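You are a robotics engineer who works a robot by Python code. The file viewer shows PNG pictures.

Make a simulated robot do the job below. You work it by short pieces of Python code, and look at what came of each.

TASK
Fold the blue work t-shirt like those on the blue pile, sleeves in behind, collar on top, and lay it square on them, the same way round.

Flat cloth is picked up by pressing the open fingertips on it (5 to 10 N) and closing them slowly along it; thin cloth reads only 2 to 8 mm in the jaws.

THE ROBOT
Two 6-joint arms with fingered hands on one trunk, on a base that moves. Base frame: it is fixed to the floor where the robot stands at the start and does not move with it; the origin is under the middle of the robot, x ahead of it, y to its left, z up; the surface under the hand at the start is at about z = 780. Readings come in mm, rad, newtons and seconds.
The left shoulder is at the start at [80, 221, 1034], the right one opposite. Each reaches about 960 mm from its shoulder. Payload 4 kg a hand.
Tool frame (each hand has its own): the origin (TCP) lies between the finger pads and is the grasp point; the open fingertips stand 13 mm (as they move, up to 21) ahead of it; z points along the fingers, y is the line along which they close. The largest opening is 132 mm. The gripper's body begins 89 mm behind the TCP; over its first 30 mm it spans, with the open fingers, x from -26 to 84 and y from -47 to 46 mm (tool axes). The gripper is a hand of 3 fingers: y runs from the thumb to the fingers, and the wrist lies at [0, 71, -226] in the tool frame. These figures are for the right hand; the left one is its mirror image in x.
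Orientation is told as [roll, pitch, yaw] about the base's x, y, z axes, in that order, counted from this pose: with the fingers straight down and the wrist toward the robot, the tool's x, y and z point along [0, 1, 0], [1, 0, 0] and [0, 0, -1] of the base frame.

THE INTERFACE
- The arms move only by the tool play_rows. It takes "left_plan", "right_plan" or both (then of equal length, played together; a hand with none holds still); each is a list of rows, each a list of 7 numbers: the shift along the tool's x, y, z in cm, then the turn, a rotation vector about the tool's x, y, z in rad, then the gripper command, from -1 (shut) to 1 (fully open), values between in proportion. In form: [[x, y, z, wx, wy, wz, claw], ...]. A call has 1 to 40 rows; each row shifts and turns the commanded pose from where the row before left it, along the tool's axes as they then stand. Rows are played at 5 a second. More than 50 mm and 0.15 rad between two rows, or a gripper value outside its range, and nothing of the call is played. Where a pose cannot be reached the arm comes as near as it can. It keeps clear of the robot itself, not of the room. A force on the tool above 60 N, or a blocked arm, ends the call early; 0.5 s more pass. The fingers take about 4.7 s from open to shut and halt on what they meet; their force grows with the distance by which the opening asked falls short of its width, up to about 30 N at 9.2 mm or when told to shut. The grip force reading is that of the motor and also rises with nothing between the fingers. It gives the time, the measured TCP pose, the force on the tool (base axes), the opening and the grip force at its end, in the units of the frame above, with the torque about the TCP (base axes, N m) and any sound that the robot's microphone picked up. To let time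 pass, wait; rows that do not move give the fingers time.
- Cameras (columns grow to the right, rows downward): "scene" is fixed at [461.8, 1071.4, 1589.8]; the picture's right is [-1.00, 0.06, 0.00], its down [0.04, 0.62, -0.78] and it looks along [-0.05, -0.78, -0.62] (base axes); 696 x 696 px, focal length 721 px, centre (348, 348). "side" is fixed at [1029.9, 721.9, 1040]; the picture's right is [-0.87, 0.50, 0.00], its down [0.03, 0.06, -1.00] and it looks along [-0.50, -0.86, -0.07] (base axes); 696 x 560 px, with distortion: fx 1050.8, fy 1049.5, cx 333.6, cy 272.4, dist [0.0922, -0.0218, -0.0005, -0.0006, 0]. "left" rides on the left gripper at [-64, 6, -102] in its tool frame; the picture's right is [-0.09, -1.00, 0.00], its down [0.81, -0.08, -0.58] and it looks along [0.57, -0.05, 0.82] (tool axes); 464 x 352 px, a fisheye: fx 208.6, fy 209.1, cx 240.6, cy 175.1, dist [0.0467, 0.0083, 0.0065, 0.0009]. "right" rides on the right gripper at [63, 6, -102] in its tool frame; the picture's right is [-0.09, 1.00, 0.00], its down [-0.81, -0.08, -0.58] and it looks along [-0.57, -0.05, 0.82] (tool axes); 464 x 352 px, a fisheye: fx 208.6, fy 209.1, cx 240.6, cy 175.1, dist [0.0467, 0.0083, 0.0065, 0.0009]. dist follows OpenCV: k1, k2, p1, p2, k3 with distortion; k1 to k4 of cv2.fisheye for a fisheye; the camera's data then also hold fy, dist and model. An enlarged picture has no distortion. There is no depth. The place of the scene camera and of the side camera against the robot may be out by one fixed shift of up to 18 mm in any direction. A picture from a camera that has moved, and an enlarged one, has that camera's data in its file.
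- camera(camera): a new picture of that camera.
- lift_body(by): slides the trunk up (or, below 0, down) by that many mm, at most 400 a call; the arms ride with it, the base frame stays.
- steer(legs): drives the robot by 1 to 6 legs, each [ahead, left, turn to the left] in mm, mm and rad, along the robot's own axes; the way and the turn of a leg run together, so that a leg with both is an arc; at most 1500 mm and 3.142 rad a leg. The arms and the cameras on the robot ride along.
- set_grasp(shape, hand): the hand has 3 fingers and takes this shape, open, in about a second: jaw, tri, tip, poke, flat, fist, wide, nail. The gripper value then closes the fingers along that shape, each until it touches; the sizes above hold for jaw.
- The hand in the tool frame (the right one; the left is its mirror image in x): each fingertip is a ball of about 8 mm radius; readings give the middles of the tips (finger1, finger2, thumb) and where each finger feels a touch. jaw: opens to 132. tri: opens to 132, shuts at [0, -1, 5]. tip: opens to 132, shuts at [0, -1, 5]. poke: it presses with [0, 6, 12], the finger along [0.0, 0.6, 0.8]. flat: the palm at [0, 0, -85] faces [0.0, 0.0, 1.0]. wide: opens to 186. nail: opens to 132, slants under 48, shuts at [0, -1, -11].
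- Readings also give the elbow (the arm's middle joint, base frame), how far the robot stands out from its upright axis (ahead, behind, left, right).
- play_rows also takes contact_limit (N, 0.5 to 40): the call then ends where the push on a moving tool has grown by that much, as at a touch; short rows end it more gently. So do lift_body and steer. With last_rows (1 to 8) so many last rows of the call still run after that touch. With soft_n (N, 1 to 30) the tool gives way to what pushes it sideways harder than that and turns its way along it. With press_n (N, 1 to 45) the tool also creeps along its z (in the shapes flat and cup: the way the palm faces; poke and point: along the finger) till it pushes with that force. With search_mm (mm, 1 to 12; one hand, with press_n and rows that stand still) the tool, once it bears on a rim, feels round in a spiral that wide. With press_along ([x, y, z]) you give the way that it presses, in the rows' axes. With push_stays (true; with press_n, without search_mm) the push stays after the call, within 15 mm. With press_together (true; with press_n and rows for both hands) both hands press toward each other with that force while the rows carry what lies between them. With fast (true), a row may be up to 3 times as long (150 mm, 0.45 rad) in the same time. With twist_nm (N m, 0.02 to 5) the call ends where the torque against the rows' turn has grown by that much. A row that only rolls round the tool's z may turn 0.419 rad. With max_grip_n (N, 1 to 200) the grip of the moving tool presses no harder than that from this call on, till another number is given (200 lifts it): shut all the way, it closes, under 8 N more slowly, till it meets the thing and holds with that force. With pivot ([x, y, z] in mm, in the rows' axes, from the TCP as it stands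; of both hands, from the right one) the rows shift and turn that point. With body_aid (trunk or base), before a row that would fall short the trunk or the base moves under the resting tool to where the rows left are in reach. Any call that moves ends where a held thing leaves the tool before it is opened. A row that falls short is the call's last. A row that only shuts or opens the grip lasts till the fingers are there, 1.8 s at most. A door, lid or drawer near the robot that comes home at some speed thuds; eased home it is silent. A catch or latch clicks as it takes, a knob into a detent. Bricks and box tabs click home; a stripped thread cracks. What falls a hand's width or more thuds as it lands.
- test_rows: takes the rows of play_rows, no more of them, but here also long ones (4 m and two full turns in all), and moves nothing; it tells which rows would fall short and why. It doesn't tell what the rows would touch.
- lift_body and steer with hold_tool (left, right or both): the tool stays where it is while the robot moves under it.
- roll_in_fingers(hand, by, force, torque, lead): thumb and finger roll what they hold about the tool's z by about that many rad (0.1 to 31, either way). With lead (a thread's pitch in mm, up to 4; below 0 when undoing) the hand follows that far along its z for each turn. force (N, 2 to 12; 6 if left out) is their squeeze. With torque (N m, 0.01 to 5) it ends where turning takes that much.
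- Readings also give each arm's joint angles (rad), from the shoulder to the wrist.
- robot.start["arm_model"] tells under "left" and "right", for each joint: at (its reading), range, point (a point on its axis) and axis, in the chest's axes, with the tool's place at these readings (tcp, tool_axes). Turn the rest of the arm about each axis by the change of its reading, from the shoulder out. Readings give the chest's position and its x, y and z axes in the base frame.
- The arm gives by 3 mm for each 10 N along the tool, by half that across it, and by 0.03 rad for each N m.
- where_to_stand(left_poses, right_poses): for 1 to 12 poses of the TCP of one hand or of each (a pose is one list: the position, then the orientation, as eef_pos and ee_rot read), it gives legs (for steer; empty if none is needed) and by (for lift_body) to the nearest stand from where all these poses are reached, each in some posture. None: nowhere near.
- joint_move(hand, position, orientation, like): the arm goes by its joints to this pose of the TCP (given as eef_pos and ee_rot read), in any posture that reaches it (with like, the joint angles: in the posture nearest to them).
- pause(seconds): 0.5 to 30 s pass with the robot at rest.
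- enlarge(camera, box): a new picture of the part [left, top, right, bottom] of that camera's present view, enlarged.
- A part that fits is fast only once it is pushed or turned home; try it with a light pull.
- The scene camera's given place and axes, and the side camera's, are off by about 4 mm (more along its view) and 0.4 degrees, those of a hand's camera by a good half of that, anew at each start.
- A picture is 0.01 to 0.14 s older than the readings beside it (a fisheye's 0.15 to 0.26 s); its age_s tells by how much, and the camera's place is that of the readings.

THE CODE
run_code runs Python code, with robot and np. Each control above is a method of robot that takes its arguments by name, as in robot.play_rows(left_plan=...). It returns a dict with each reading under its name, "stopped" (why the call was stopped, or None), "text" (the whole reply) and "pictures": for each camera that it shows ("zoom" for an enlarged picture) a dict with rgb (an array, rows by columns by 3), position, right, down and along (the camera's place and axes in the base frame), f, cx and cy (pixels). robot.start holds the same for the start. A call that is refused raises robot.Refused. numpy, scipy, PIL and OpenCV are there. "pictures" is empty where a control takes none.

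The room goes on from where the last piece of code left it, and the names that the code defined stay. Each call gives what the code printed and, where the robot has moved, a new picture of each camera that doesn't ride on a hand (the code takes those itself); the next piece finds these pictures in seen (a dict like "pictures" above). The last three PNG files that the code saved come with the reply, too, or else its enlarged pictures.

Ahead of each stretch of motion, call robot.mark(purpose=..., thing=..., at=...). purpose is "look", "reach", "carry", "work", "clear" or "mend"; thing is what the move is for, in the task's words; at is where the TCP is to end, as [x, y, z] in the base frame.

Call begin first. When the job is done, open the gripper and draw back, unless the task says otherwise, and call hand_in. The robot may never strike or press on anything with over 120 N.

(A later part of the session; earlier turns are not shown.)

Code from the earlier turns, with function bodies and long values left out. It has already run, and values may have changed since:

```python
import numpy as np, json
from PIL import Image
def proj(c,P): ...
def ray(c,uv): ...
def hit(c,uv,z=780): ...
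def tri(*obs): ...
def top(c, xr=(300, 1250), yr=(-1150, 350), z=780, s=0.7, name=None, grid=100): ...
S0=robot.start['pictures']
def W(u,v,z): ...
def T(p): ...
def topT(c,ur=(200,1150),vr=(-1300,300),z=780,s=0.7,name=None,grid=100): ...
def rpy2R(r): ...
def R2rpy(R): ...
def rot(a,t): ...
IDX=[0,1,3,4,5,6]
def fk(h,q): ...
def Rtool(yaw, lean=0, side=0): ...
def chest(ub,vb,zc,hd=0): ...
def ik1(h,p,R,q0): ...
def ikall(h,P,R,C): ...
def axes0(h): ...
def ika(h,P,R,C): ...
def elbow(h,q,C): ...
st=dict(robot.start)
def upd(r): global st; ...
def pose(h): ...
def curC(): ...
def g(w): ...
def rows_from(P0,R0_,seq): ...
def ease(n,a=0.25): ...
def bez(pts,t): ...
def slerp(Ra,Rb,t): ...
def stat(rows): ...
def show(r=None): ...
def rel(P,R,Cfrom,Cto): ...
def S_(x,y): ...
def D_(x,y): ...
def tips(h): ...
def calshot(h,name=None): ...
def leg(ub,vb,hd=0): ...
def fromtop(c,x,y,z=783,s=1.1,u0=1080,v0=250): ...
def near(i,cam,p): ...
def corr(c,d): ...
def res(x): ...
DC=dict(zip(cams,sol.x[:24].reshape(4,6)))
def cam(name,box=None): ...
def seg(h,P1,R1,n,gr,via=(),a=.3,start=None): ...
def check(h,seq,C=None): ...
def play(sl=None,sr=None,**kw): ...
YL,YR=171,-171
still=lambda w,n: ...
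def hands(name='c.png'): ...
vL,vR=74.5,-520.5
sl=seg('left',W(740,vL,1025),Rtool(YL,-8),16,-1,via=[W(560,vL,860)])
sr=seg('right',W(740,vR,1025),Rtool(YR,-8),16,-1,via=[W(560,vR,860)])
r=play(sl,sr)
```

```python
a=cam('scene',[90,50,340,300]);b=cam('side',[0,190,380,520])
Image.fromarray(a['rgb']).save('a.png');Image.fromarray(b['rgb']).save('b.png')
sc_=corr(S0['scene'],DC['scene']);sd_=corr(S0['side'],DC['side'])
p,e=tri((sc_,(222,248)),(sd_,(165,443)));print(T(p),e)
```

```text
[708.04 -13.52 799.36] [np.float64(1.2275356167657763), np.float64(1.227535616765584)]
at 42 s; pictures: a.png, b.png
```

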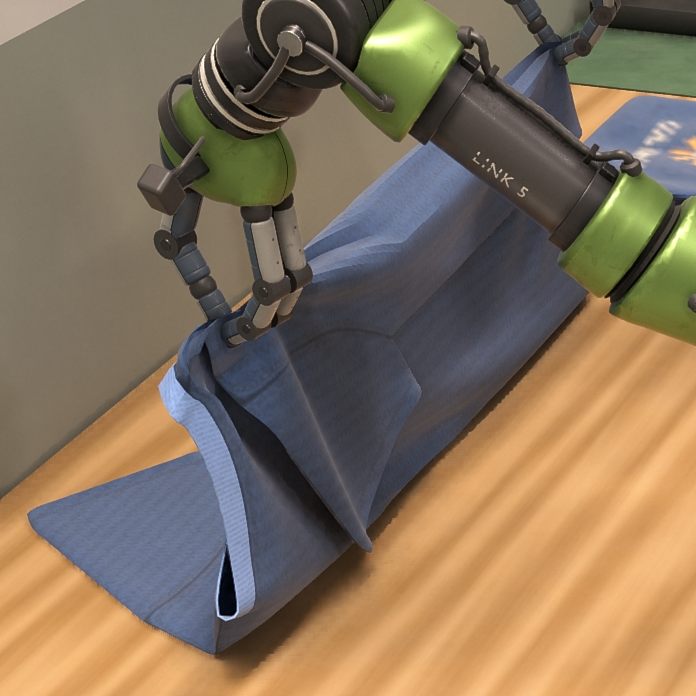

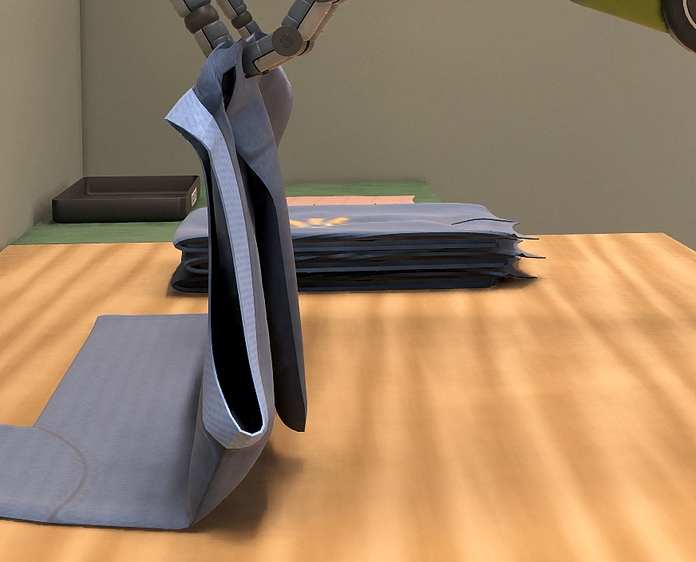

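```python
from scipy.interpolate import PchipInterpolator
def spline(keys,n,a=.2,wts=None):
    keys=np.array(keys,float);d=np.linalg.norm(np.diff(keys[:,:3],axis=0),axis=1) if wts is None else np.array(wts,float)
    s=np.r_[0,np.cumsum(d)]/d.sum();return PchipInterpolator(s,keys)(ease(n,a))
def mk(K,yaw,gr): return [(W(k[0],k[1],k[2]),Rtool(yaw,k[3]),gr) for k in K]
prof=[(740,1022,-8),(685,997,-12),(610,945,-20),(530,872,-28),(470,822,-34),(425,807,-36)]
sl=mk(spline([(u,vL,z,l) for u,z,l in prof],24),YL,-1);sr=mk(spline([(u,vR,z,l) for u,z,l in prof],24),YR,-1)
print(check('left',sl),check('right',sr),stat(rows_from(*pose('left'),sl)))
ex=[(W(405,vL,815),Rtool(YL,-36),-1),(W(385,vL,830),Rtool(YL,-33),-1),(W(380,vL,860),Rtool(YL,-28),-1)]
exr=[(W(405,vR,815),Rtool(YR,-36),-1),(W(385,vR,830),Rtool(YR,-33),-1),(W(380,vR,860),Rtool(YR,-28),-1)]
print(check('left',ex),check('right',exr))
print(robot.test_rows(left_plan=rows_from(*pose('left'),sl+ex),right_plan=rows_from(*pose('right'),sr+exr))['text'])
```

```text
margin 0.15 at row 0 q [ 0.19  0.59  1.64  0.24 -1.41  2.85] maxstep 0.15 minelbow 973 min|j6| 0.68 margin 0.11 at row 0 q [ 0.14  0.58  1.65  0.21 -1.41  2.89] maxstep 0.16 minelbow 973 min|j6| 0.58 (24, np.float64(20.6), np.float64(0.032))
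margin 0.23 at row 2 q [ 0.78 -0.67  2.33  1.04 -0.99  1.88] maxstep 0.24 minelbow 1027 min|j6| 0.87 margin 0.21 at row 2 q [ 0.64 -0.72  2.35  0.99 -0.86  1.95] maxstep 0.27 minelbow 1035 min|j6| 0.72
left hand would fall short: row 18, 19, 20, 21, 22, 23, 25, 26 (row 18: the arm would meet the robot's body; short by 9.0 mm and 0.017 rad; no clear posture reaches the last pose from here; it does with the base 100.0 mm ahead and 0.0 to the left; it does with the tool turned by [-0.262, -0.454, -0.035] rad about the base axes; with body_aid the robot looks for a place from which the rows are in reach)
right hand would fall short: row 18, 19, 20, 21, 22, 23, 25, 26 (row 18: the arm would meet the robot's body; short by 20.0 mm and 0.035 rad; no clear posture reaches the last pose from here; it does with the base 100.0 mm ahead and 0.0 to the left; it does with the tool turned by [-0.454, 0.087, -0.244] rad about the base axes; with body_aid the robot looks for a place from which the rows are in reach)
left fingertips at the last pose, as now bent (base frame): [[382.0, -55.0, 853.0], [370.0, -76.0, 852.0], [389.0, -74.0, 862.0]]
right fingertips at the last pose, as now bent (base frame): [[159.0, -635.0, 857.0], [163.0, -612.0, 854.0], [172.0, -625.0, 863.0]]
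at 46 s; pictures: scene, side
```

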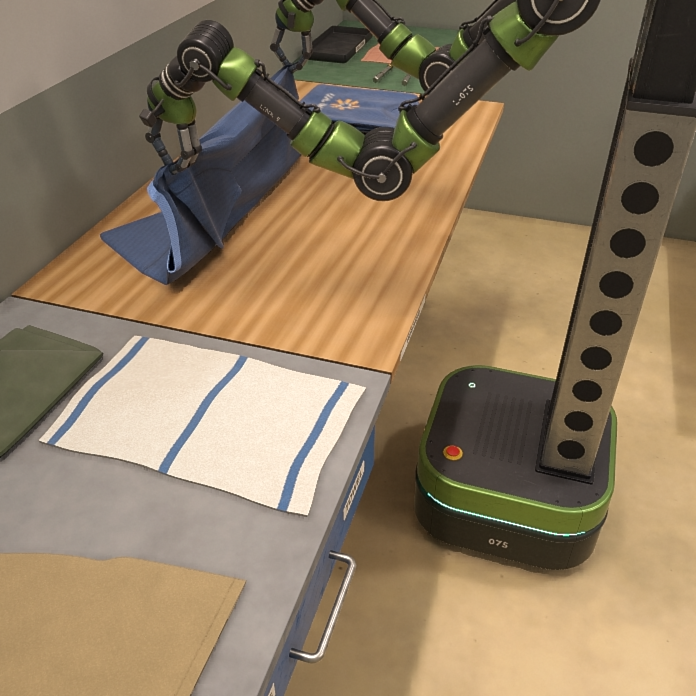

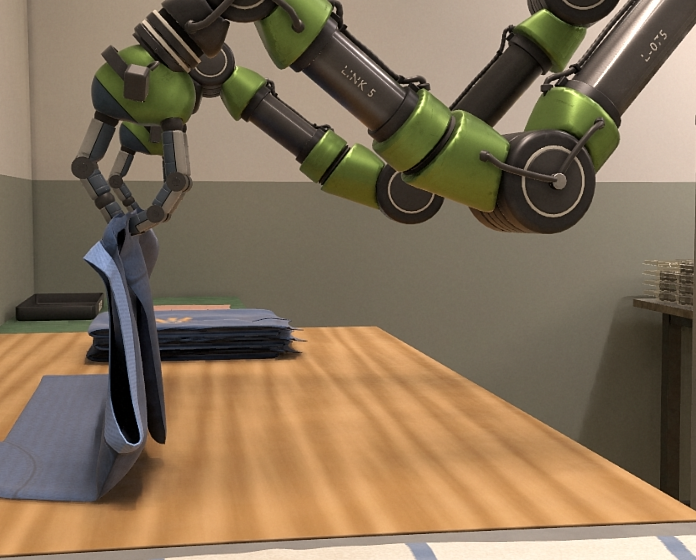

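```python
for ue,le in [(465,-28),(475,-30),(485,-32)]:
    prof=[(740,1022,-8),(685,997,-12),(615,948,-18),(545,880,-24),(ue+32,826,le+1),(ue,806,le)]
    sl=mk(spline([(u,vL,z,l) for u,z,l in prof],22),YL,-1);sr=mk(spline([(u,vR,z,l) for u,z,l in prof],22),YR,-1)
    exk=[(ue-12,812,le+3),(ue-28,826,le+9),(ue-35,850,le+14),(ue-25,890,le+20)]
    ex=mk([(u,vL,z,l) for u,z,l in exk],YL,-1);exr=mk([(u,vR,z,l) for u,z,l in exk],YR,-1)
    print(ue,le,robot.test_rows(left_plan=rows_from(*pose('left'),sl+ex),right_plan=rows_from(*pose('right'),sr+exr))['text'][:700].split('left fingertips')[0])
```

```text
465 -28 left hand would fall short: row 20, 21, 23 (row 20: the arm would meet the robot's body; short by 11.0 mm and 0.0 rad; another posture of the arm reaches the last pose; with body_aid the robot looks for a place from which the rows are in reach)
right hand would fall short: row 19, 20, 21, 23 (row 19: the arm would meet the robot's body; short by 16.0 mm and 0.0 rad; another posture of the arm reaches the last pose; with body_aid the robot looks for a place from which the rows are in reach)

475 -30 left hand would fall short: row 20, 21, 23 (row 20: the arm would meet the robot's body; short by 9.0 mm and 0.0 rad; another posture of the arm reaches the last pose; with body_aid the robot looks for a place from which the rows are in reach)
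right hand would fall short: row 19, 20, 21, 23 (row 19: the arm would meet the robot's body; short by 11.0 mm and 0.0 rad; another posture of the arm reaches the last pose; with body_aid the robot looks for a place from which the rows are in reach)

485 -32 left hand would fall short: row 21, 23, 24 (row 21: the arm would meet the robot's body; short by 7.0 mm and 0.0 rad; another posture of the arm reaches the last pose; with body_aid the robot looks for a place from which the rows are in reach)
right hand would fall short: row 19, 20, 21, 23, 24 (row 19: the arm would meet the robot's body; short by 7.0 mm and 0.0 rad; another posture of the arm reaches the last pose; with body_aid the robot looks for a place from which the rows are in reach)
at 50 s; pictures: scene, side
```

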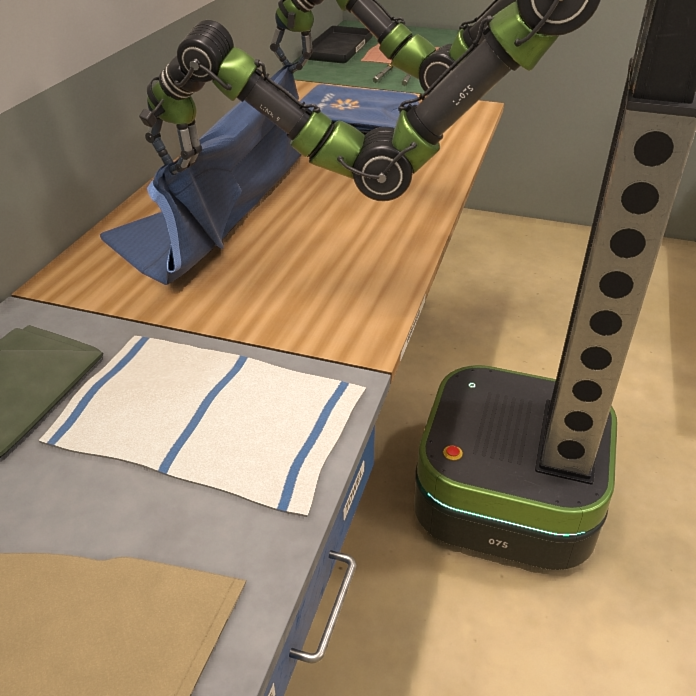

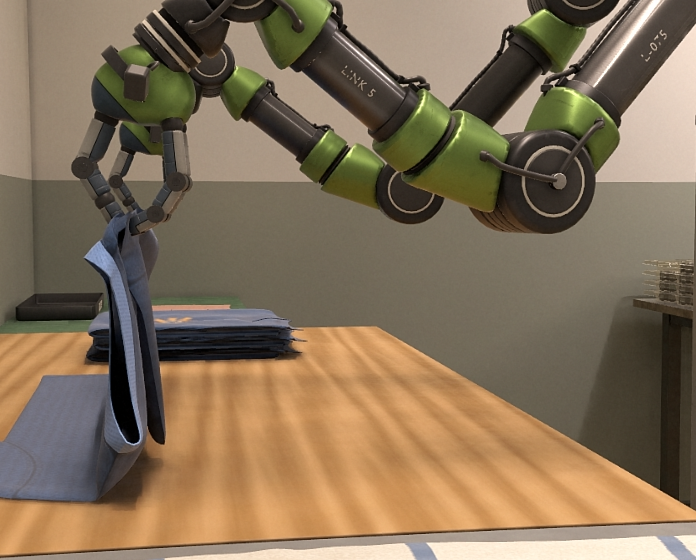

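```python
ue,le=490,-28
prof=[(740,1022,-8),(685,997,-12),(620,948,-17),(560,885,-23),(ue+28,830,le+1),(ue,806,le)]
sl=mk(spline([(u,vL,z,l) for u,z,l in prof],22),YL,-1);sr=mk(spline([(u,vR,z,l) for u,z,l in prof],22),YR,-1)
exk=[(ue-12,812,le+3),(ue-28,826,le+9),(ue-35,850,le+14),(ue-25,890,le+20)]
ex=mk([(u,vL,z,l) for u,z,l in exk],YL,-1);exr=mk([(u,vR,z,l) for u,z,l in exk],YR,-1)
tx=robot.test_rows(left_plan=rows_from(*pose('left'),sl+ex),right_plan=rows_from(*pose('right'),sr+exr))['text'];print(tx)
r=play(sl[:13],sr[:13])
b=cam('side',[60,250,440,560]);Image.fromarray(b['rgb']).save('b.png')
hands();
```

```text
right hand would fall short: row 21, 23 (row 21: the arm would meet the robot's body; short by 6.0 mm and 0.0 rad; another posture of the arm reaches the last pose; with body_aid the robot looks for a place from which the rows are in reach)
left fingertips at the last pose, as now bent (base frame): [[459.0, -85.0, 885.0], [447.0, -106.0, 885.0], [468.0, -104.0, 889.0]]
right fingertips at the last pose, as now bent (base frame): [[237.0, -665.0, 887.0], [241.0, -642.0, 887.0], [251.0, -656.0, 891.0]]
stopped: None t 55.2
left uvz [574.9  74.6 902.3] z-axis [ 0.36 -0.   -0.93] y-axis [-0.92  0.16 -0.36] F [ 0.1 -1.4  0.9] w 11.3 gf 29.9 q [ 0.31 -0.08  2.1   0.43 -1.03  2.63] tips [[-11.9, 8.6, 2.6], [12.5, 9.0, 3.5], [0.1, -10.4, 2.8]]
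right uvz [ 574.9 -521.5  903.3] z-axis [ 0.37  0.   -0.93] y-axis [-0.92 -0.16 -0.37] F [ 0.2  1.6 -1. ] w 9.6 gf 29.6 q [ 0.23 -0.1   2.12  0.37 -1.    2.7 ] tips [[11.9, 6.1, 2.5], [-12.4, 6.2, 2.7], [0.3, -7.1, -0.4]]
chest [  31.4 -235.5 1350.1] [-58.3, -233.4, -0.371]
at 56 s; pictures: scene, side, b.png, c.png
```

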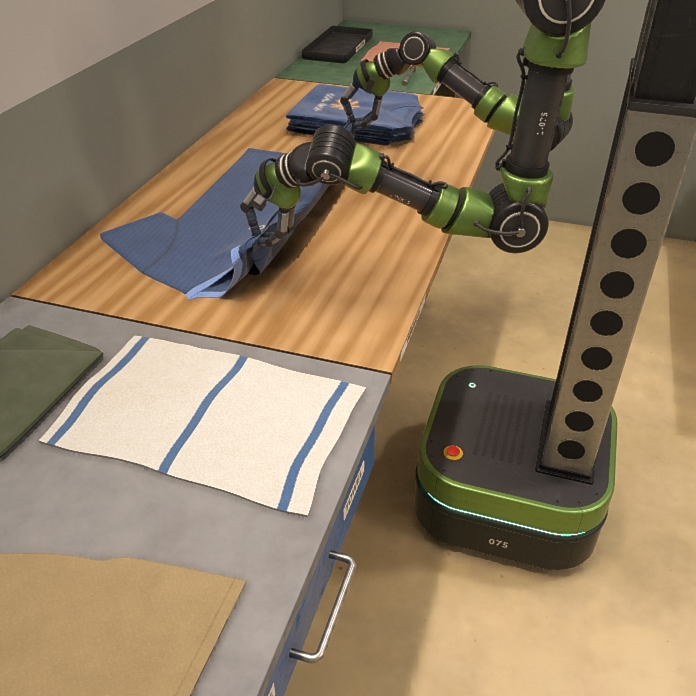

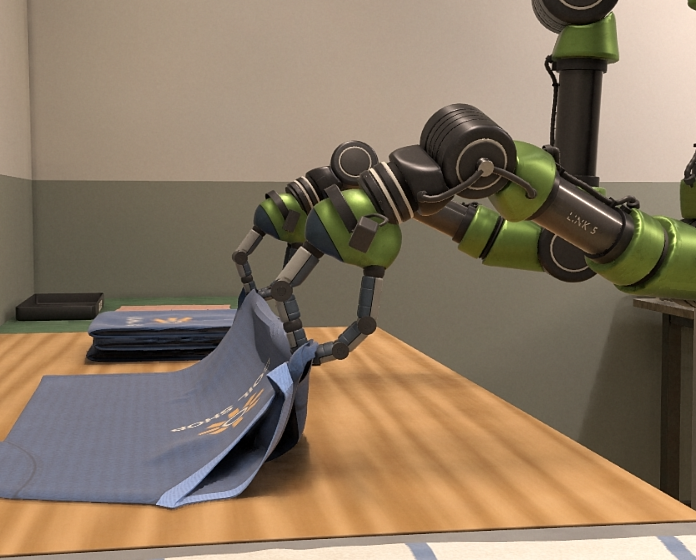

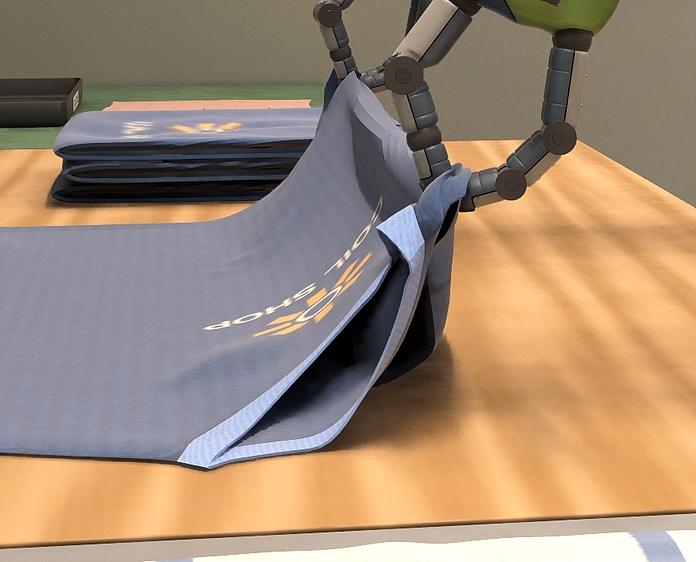

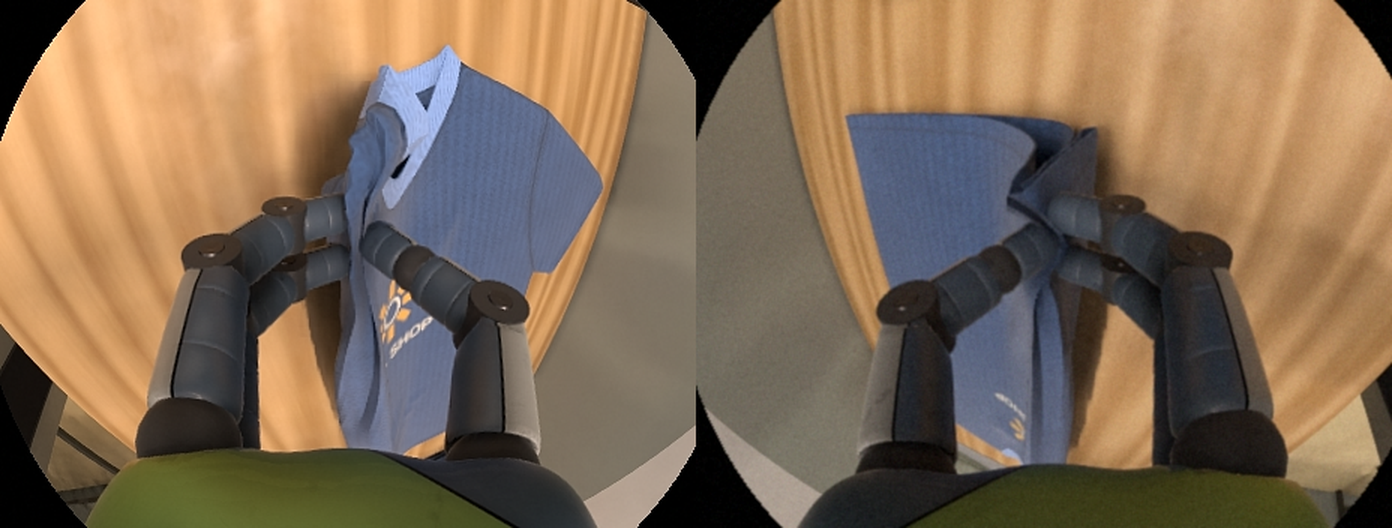

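```python
prof=[(575,902,-21.5),(545,879,-23),(512,842,-24),(492,817,-23),(478,804,-21)]
sl=mk(spline([(u,vL,z,l) for u,z,l in prof],10),YL,-1);sr=mk(spline([(u,vR,z,l) for u,z,l in prof],10),YR,-1)
tx=robot.test_rows(left_plan=rows_from(*pose('left'),sl),right_plan=rows_from(*pose('right'),sr))['text'];print(tx[:400])
if 'short' not in tx:
    robot.mark(purpose='work',thing='blue work t-shirt, fold the near side and sleeve under',at=W(478,vL,804).tolist())
    r=play(sl,sr)
b=cam('side',[120,290,500,560]);Image.fromarray(b['rgb']).save('b.png')
hands();
```

```text
every row is in reach
left fingertips at the last pose, as now bent (base frame): [[473.0, -90.0, 798.0], [461.0, -111.0, 797.0], [482.0, -109.0, 805.0]]
right fingertips at the last pose, as now bent (base frame): [[250.0, -670.0, 801.0], [254.0, -646.0, 799.0], [264.0, -660.0, 807.0]]
stopped: None t 58.4
left uvz [478.2  74.1 804.3] z-axis [ 0.36 -0.   -0.93] y-axis [-0.92  0.16 -0.36] F [ 1.1 -1.2  1.2] w 11.3 gf 30.0 q [ 0.43 -0.37  2.06  0.67 -0.81  2.29] tips [[-11.9, 8.6, 2.6], [12.5, 9.0, 3.5], [0.1, -10.4, 2.8]]
right uvz [ 477.6 -521.4  804.4] z-axis [ 0.36 -0.   -0.93] y-axis [-0.92 -0.16 -0.35] F [ 0.4  2.1 -0.1] w 9.6 gf 30.1 q [ 0.33 -0.39  2.08  0.57 -0.76  2.4 ] tips [[11.9, 6.1, 2.5], [-12.4, 6.2, 2.7], [0.3, -7.1, -0.4]]
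chest [  30.3 -235.6 1350.1] [-58.3, -233.4, -0.371]
at 58 s; pictures: scene, side, b.png, c.png
```

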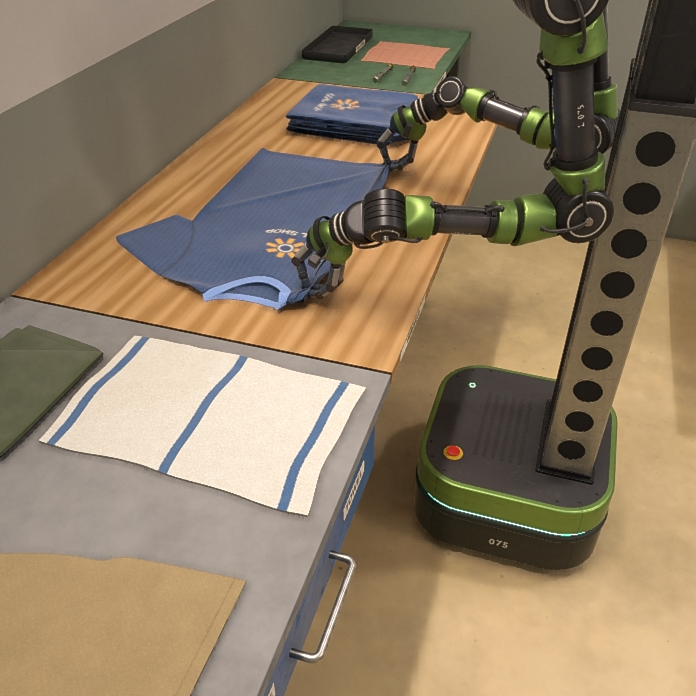

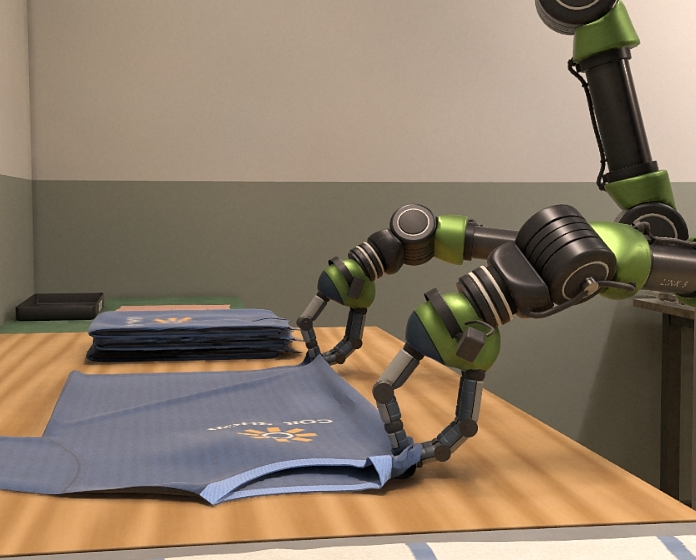

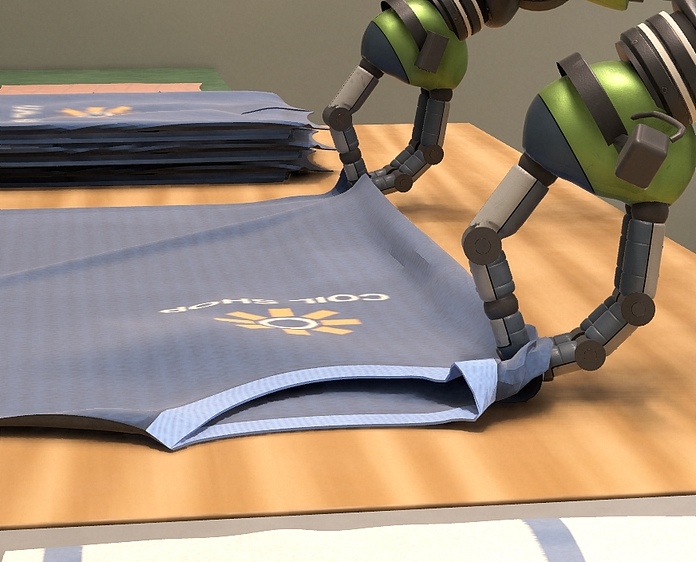

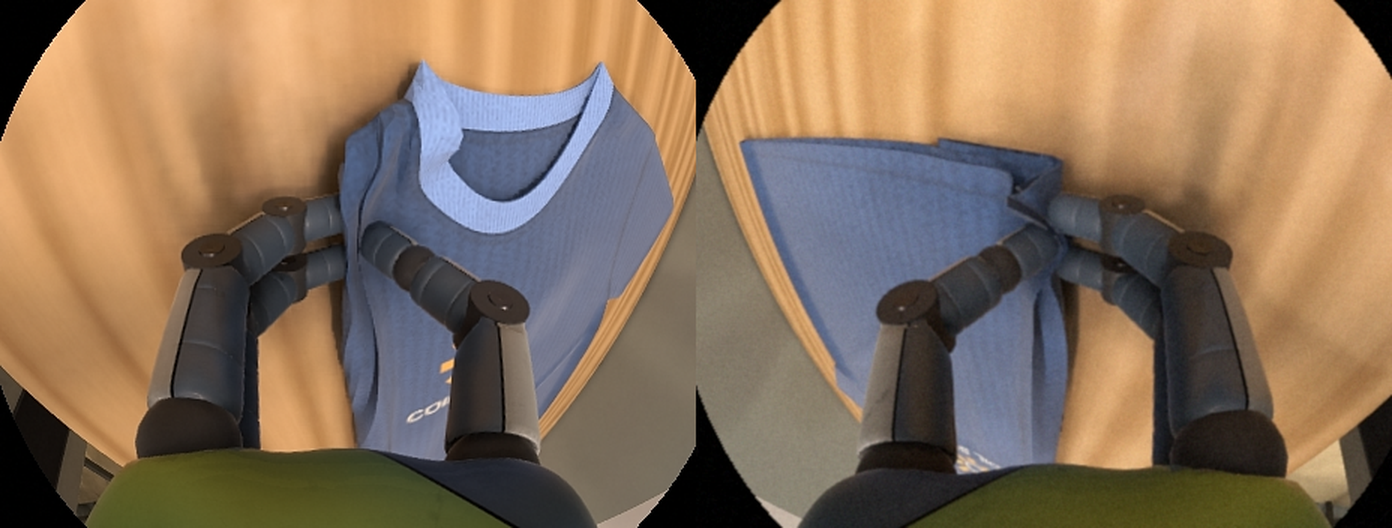

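```python
K=[(478,804,-21,25),(477,805,-21,40),(476,806,-21,45),(472,809,-20,50),(464,816,-17,55),(456,828,-13,60),(452,845,-9,60),(458,866,-6,60),(476,888,-3,60),(503,903,-1,60),(535,910,0,60),(562,911,0,60),(578,910,0,60)]
sl=[(W(u,vL,z),Rtool(YL,l),g(w)) for u,z,l,w in K];sr=[(W(u,vR,z),Rtool(YR,l),g(w)) for u,z,l,w in K]
tx=robot.test_rows(left_plan=rows_from(*pose('left'),sl),right_plan=rows_from(*pose('right'),sr))['text'];print(tx[:400])
if 'short' not in tx:
    robot.mark(purpose='clear',thing='blue work t-shirt',at=W(578,vL,910).tolist())
    r=play(sl,sr)
a=cam('scene',[80,110,400,330]);topT(a,ur=(330,1080),vr=(-700,250),s=1.1,z=785,name='a.png',grid=50)
l,rr=hands();
Image.fromarray(np.hstack([topT(l,ur=(380,1000),vr=(-250,250),s=1.3,z=785,grid=50),topT(rr,ur=(380,1000),vr=(-650,-150),s=1.3,z=785,grid=50)])).save('b.png')
```

```text
every row is in reach
left fingertips at the last pose, as now bent (base frame): [[565.0, -125.0, 906.0], [553.0, -146.0, 906.0], [575.0, -145.0, 907.0]]
right fingertips at the last pose, as now bent (base frame): [[343.0, -705.0, 908.0], [347.0, -682.0, 908.0], [358.0, -696.0, 910.0]]
stopped: None t 61.5
left uvz [578.3  74.7 910.2] z-axis [-0.  0. -1.] y-axis [-0.99  0.15  0.  ] F [-0.2  0.2  2.1] w 59.4 gf 0.1 q [ 0.25  0.17  1.97  0.25 -1.48  2.8 ] tips [[-12.2, 38.7, 4.4], [11.8, 37.7, 5.2], [0.2, -38.6, 4.1]]
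right uvz [ 578.2 -520.6  910. ] z-axis [ 0.  0. -1.] y-axis [-0.99 -0.16  0.  ] F [-0.6  0.3 -0.4] w 59.7 gf 0.0 q [ 0.18  0.15  1.98  0.22 -1.47  2.85] tips [[11.8, 37.9, 5.0], [-11.7, 38.1, 5.0], [0.0, -38.0, 4.0]]
chest [  32.2 -235.5 1350.1] [-58.3, -233.4, -0.371]
at 62 s; pictures: scene, side, a.png, c.png, b.png
```

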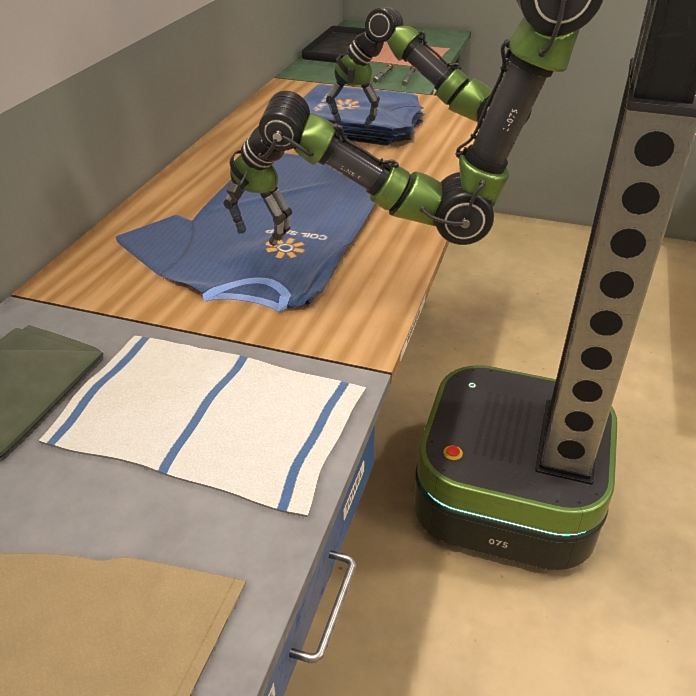

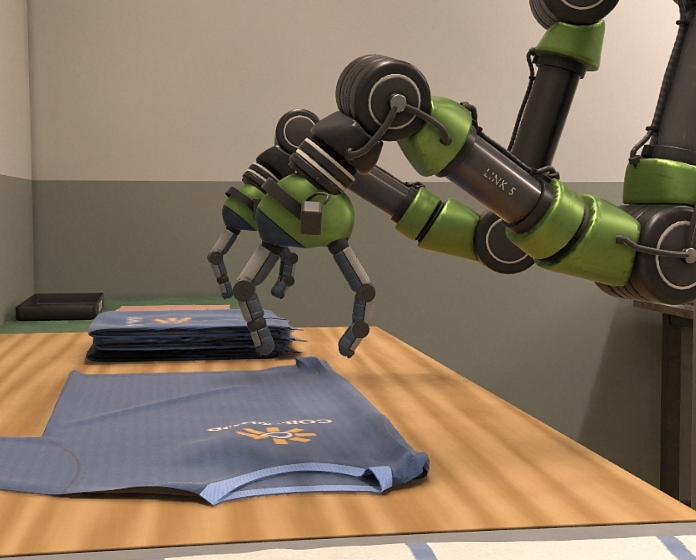

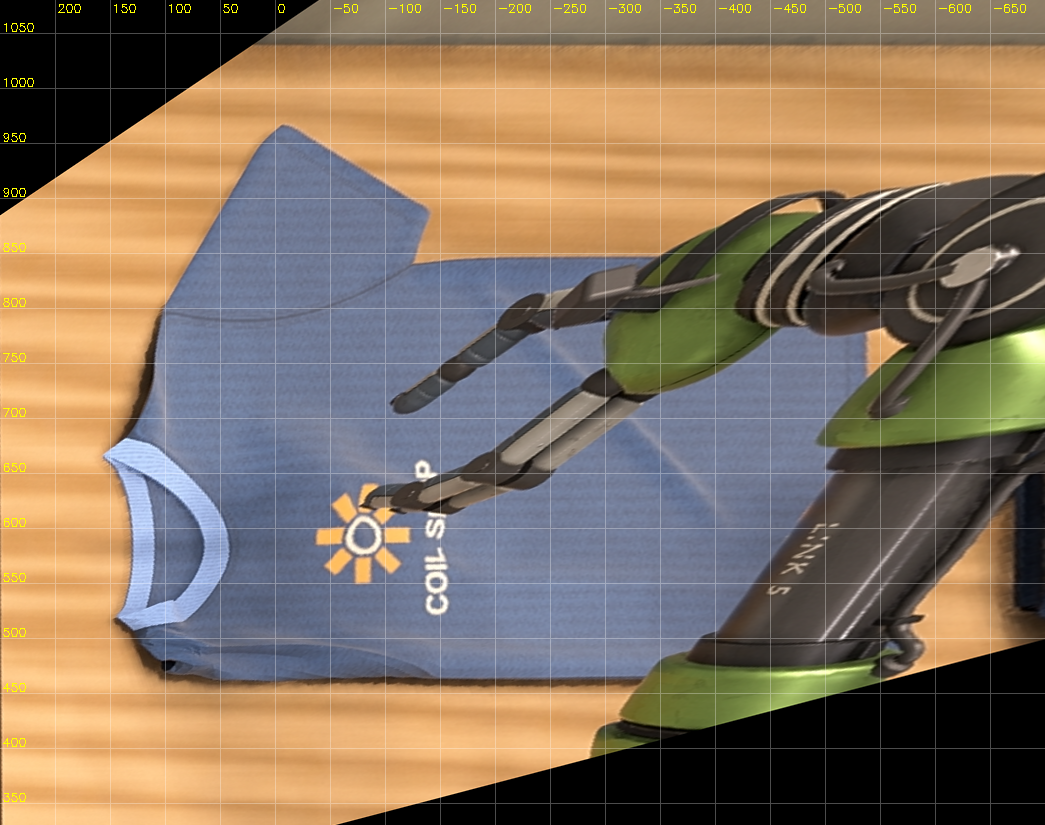

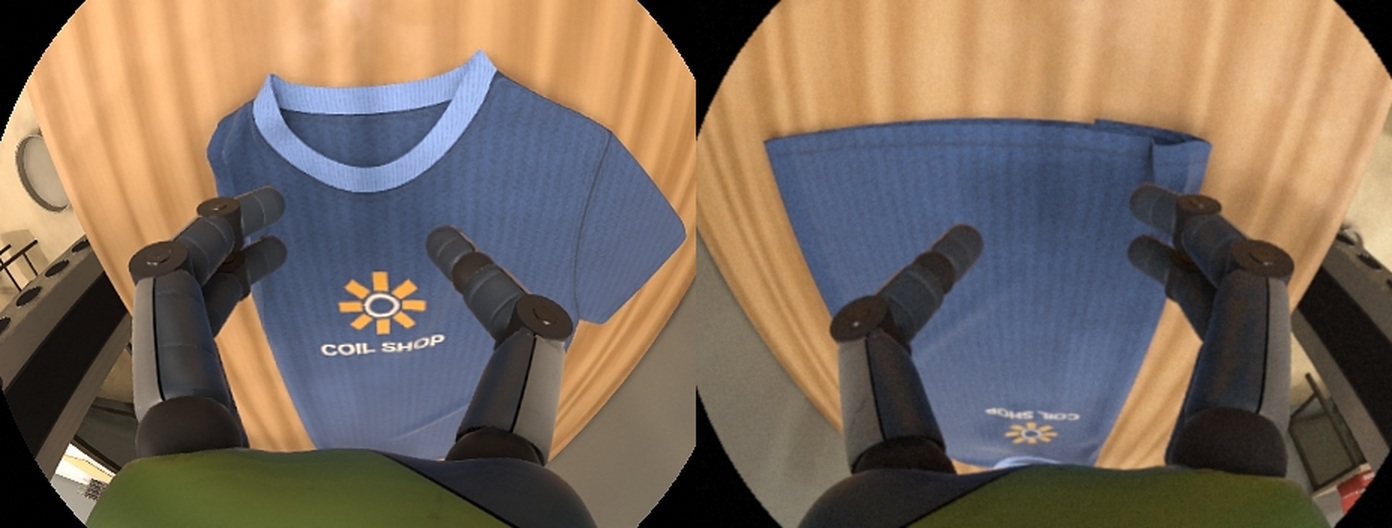

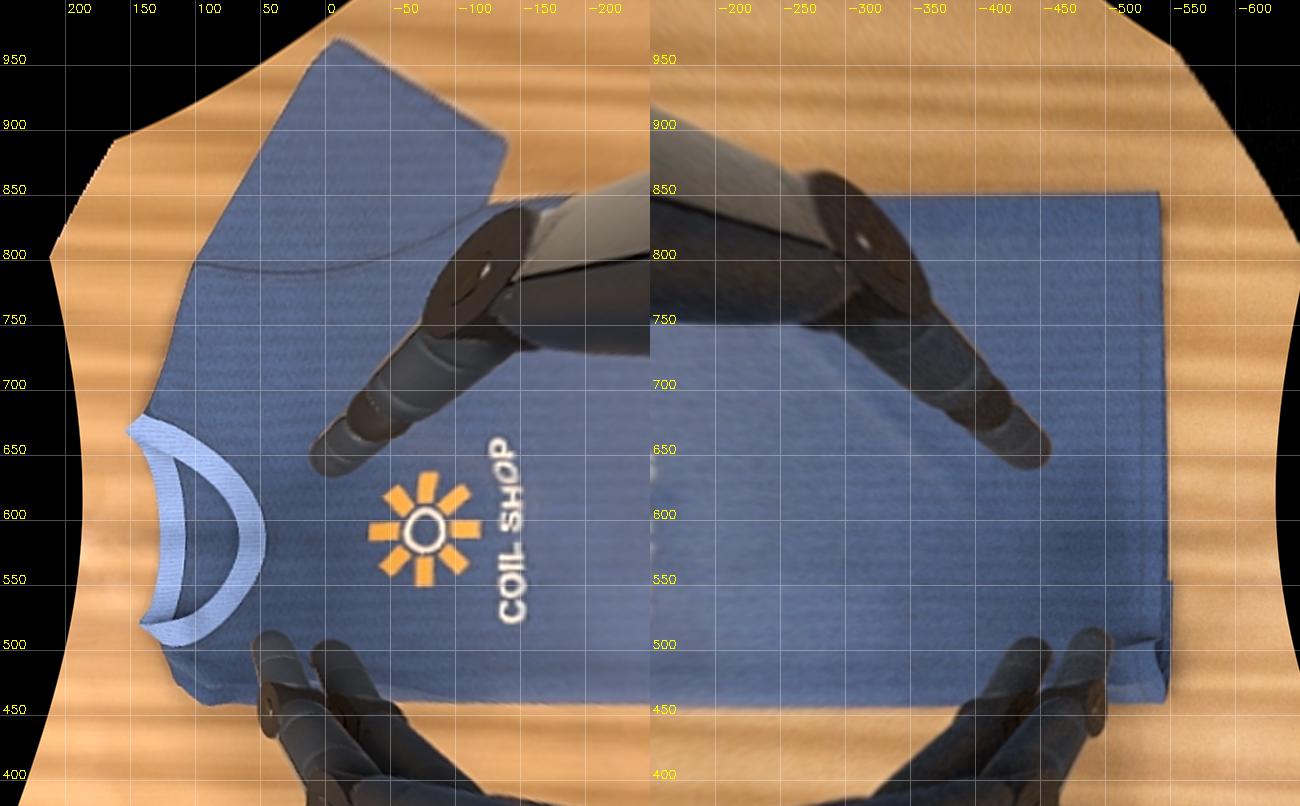

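```python
a=cam('side',[250,325,400,425]);b=cam('side',[300,410,460,530])
Image.fromarray(np.vstack([a['rgb'],b['rgb']])).save('a.png')
c=cam('right',[250,50,390,170]);d=cam('left',[110,20,250,140])
Image.fromarray(np.hstack([d['rgb'],c['rgb']])).save('b.png')
e=cam('scene',[230,200,380,320]);Image.fromarray(e['rgb']).save('c.png')
```

```text
at 62 s; pictures: a.png, b.png, c.png
```

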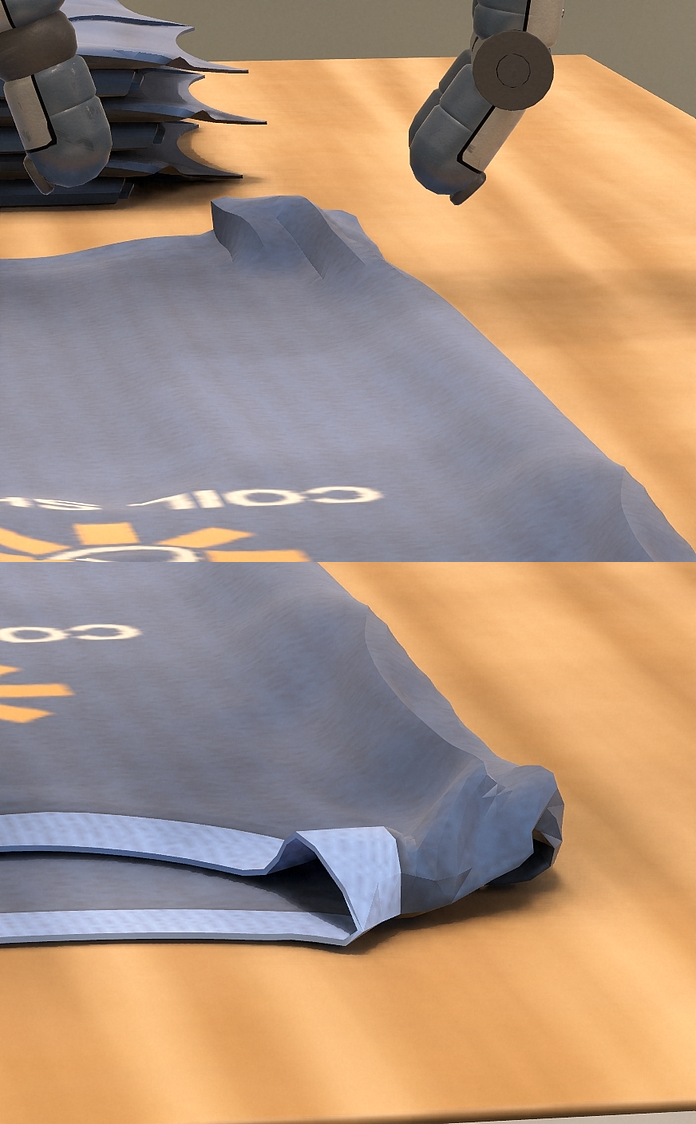

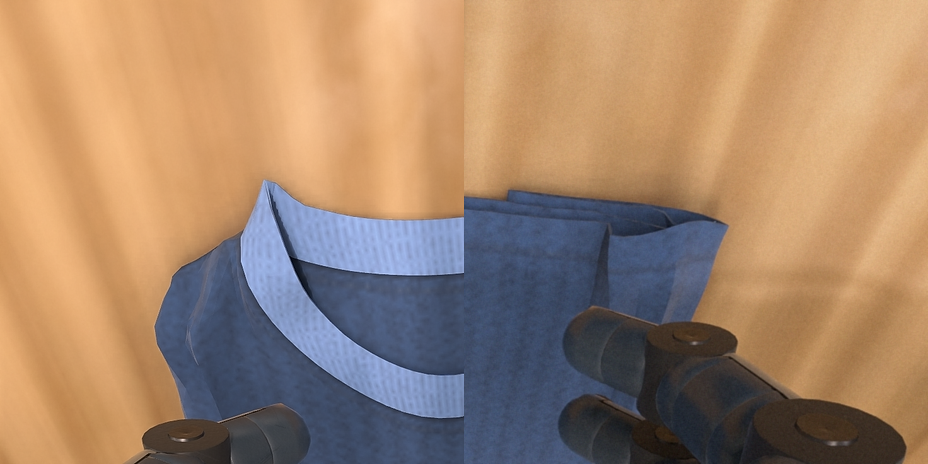

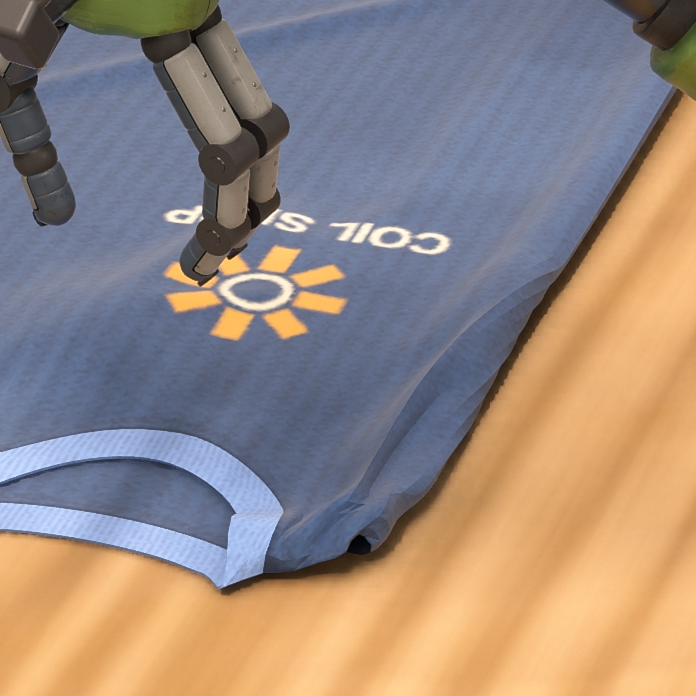

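```python
vL,vR=76,-511
YL,YR=169,-169
sl=seg('left',W(725,vL,801),Rtool(YL,1),11,g(48),via=[W(725,vL,905)])
sr=seg('right',W(727,vR,800),Rtool(YR,1),11,g(48),via=[W(727,vR,905)])
print(check('left',sl),check('right',sr))
for u,z,l in [(455,1018,0),(455,1018,-8),(530,995,3),(620,900,14),(712,805,22),(735,830,15)]:
    print((u,z,l),check('left',[(W(u,vL,z),Rtool(YL,l),0)]),check('right',[(W(u,vR,z),Rtool(YR,l),0)]))
robot.mark(purpose='reach',thing='blue work t-shirt, far side',at=W(725,vL,795).tolist())
r=play(sl,sr)
r=upd(robot.play_rows(left_plan=still(48,7),right_plan=still(48,7),press_n=8));show(r)
hands();
```

```text
margin 0.20 at row 1 q [ 0.23  0.22  1.89  0.25 -1.45  2.81] maxstep 0.12 minelbow 988 min|j6| 1.02 margin 0.15 at row 2 q [ 0.16  0.27  1.81  0.21 -1.41  2.85] maxstep 0.12 minelbow 987 min|j6| 1.00
(455, 1018, 0) margin 0.10 at row 0 q [ 0.36  0.09  2.46  0.37 -1.91  2.83] maxstep 0.00 minelbow 980 min|j6| 1.91 margin 0.08 at row 0 q [ 0.24  0.07  2.49  0.29 -1.89  2.89] maxstep 0.00 minelbow 979 min|j6| 1.89
(455, 1018, -8) margin 0.04 at row 0 q [ 0.4  -0.    2.53  0.42 -1.75  2.78] maxstep 0.00 minelbow 975 min|j6| 1.75 margin 0.01 at row 0 q [ 0.27 -0.03  2.56  0.33 -1.73  2.85] maxstep 0.00 minelbow 974 min|j6| 1.73
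(530, 995, 3) margin 0.17 at row 0 q [ 0.28  0.23  2.19  0.29 -1.81  2.83] maxstep 0.00 minelbow 993 min|j6| 1.81 margin 0.11 at row 0 q [ 0.19  0.21  2.21  0.24 -1.8   2.9 ] maxstep 0.00 minelbow 991 min|j6| 1.80
(620, 900, 14) margin 0.19 at row 0 q [ 0.21  0.41  1.62  0.21 -1.61  2.81] maxstep 0.00 minelbow 1020 min|j6| 1.61 margin 0.13 at row 0 q [ 0.14  0.39  1.64  0.18 -1.6   2.87] maxstep 0.00 minelbow 1018 min|j6| 1.60
(712, 805, 22) margin 0.24 at row 0 q [ 0.17  0.79  0.67  0.19 -1.19  2.76] maxstep 0.00 minelbow 1114 min|j6| 1.19 margin 0.18 at row 0 q [ 0.11  0.77  0.71  0.17 -1.19  2.83] maxstep 0.00 minelbow 1108 min|j6| 1.19
(735, 830, 15) margin 0.24 at row 0 q [ 0.17  0.74  0.84  0.21 -1.19  2.76] maxstep 0.00 minelbow 1100 min|j6| 1.19 margin 0.18 at row 0 q [ 0.11  0.73  0.87  0.18 -1.19  2.82] maxstep 0.00 minelbow 1095 min|j6| 1.19
stopped: None t 64.5
left uvz [725.5  75.8 800.3] z-axis [-0.02  0.   -1.  ] y-axis [-0.98  0.19  0.02] F [ 0.4 -0.4  0.9] w 47.3 gf 0.1 q [ 0.19  0.5   1.15  0.28 -1.02  2.69] tips [[-11.6, 32.1, 5.2], [12.2, 31.6, 4.7], [0.1, -32.7, 4.2]]
right uvz [ 726.7 -511.3  800. ] z-axis [-0.02  0.   -1.  ] y-axis [-0.98 -0.19  0.01] F [0.3 0.4 0.6] w 48.4 gf 0.0 q [ 0.12  0.49  1.17  0.24 -1.01  2.77] tips [[11.3, 31.6, 5.2], [-12.3, 31.6, 4.8], [0.0, -33.0, 4.2]]
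chest [  33.6 -235.5 1350.1] [-58.3, -233.4, -0.371]
stopped: None t 66.5
left uvz [725.9  75.5 795.2] z-axis [-0.01  0.   -1.  ] y-axis [-0.98  0.19  0.01] F [-0.4 -0.1  6.5] w 48.7 gf 0.0 q [ 0.19  0.5   1.13  0.29 -1.    2.68] tips [[-11.6, 32.1, 5.2], [12.2, 31.6, 4.7], [0.1, -32.7, 4.2]]
right uvz [ 728.  -511.6  794.5] z-axis [-0.02  0.   -1.  ] y-axis [-0.98 -0.19  0.02] F [-1.9  1.5  8.4] w 47.0 gf 0.1 q [ 0.12  0.5   1.14  0.24 -0.99  2.77] tips [[11.3, 31.6, 5.2], [-12.3, 31.6, 4.8], [0.2, -33.1, 4.3]]
chest [  31.5 -235.2 1350.2] [-58.3, -233.4, -0.371]
at 67 s; pictures: scene, side, c.png
```

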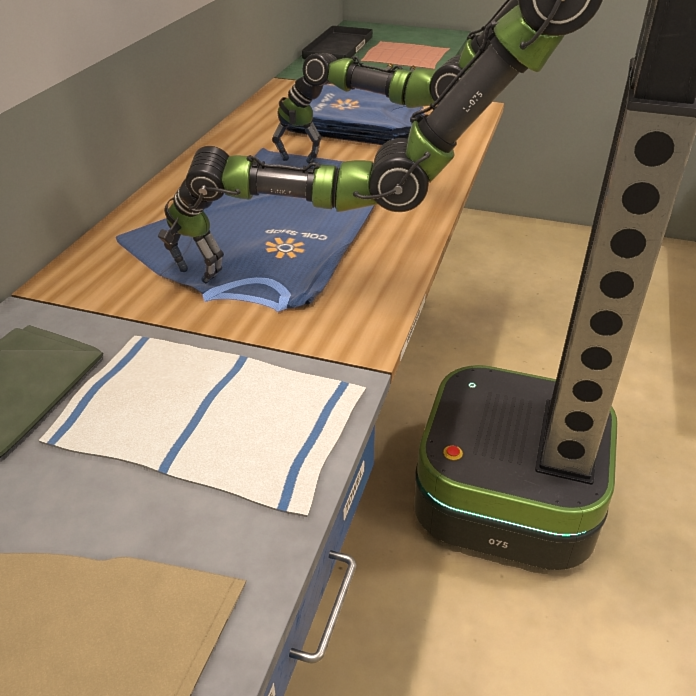

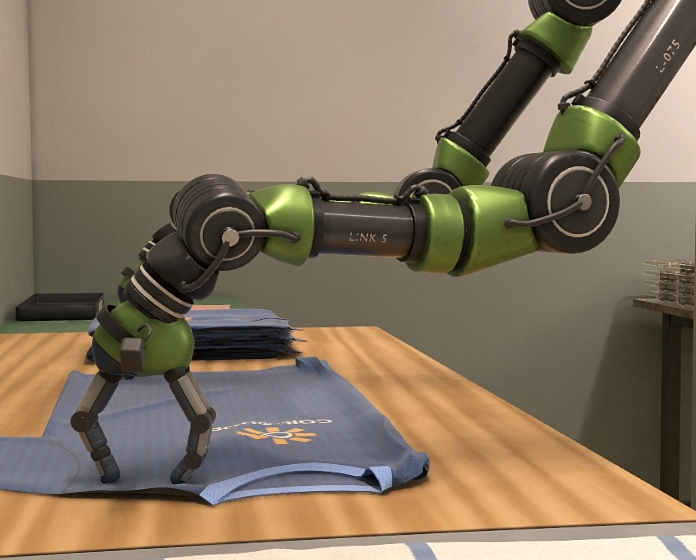

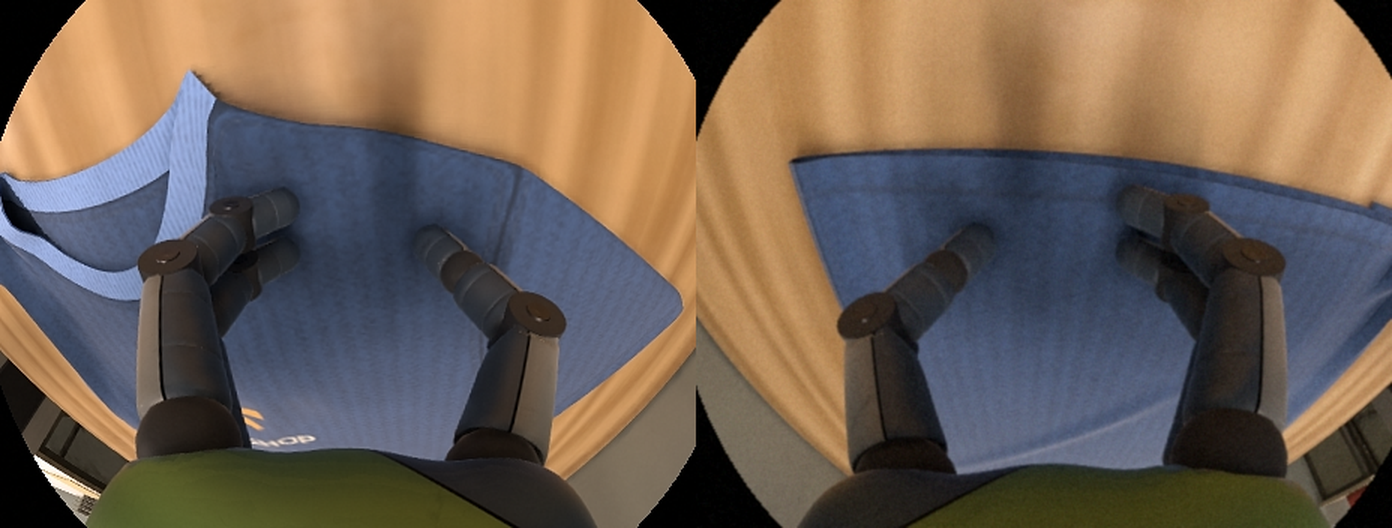

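```python
robot.mark(purpose='work',thing='blue work t-shirt, pinch the far fold line',at=W(705,vL,794).tolist())
cl=[[0,.2,0,0,0,0,g(w)] for w in np.arange(44,7,-4)]+still(0,3)
r=upd(robot.play_rows(left_plan=cl,right_plan=cl,press_n=8));show(r)
hands();
b=cam('side',[0,330,440,540]);Image.fromarray(b['rgb']).save('b.png')
```

```text
stopped: None t 69.5
left uvz [706.3  79.8 791.9] z-axis [-0.01  0.   -1.  ] y-axis [-0.98  0.19  0.01] F [ 1.2 -0.2  8.3] w 12.8 gf 30.2 q [ 0.2   0.44  1.21  0.29 -1.03  2.68] tips [[-12.4, 8.5, 2.3], [11.8, 6.5, 2.1], [0.3, -6.5, -0.6]]
right uvz [ 708.3 -515.2  790.7] z-axis [-0.01  0.   -1.  ] y-axis [-0.98 -0.19  0.01] F [1.7 0.9 8.1] w 13.3 gf 29.9 q [ 0.13  0.43  1.23  0.25 -1.01  2.76] tips [[12.6, 7.2, 2.1], [-11.8, 7.4, 2.1], [-0.3, -5.4, -2.2]]
chest [  31.6 -235.5 1350.3] [-58.3, -233.4, -0.371]
at 70 s; pictures: scene, side, c.png, b.png
```

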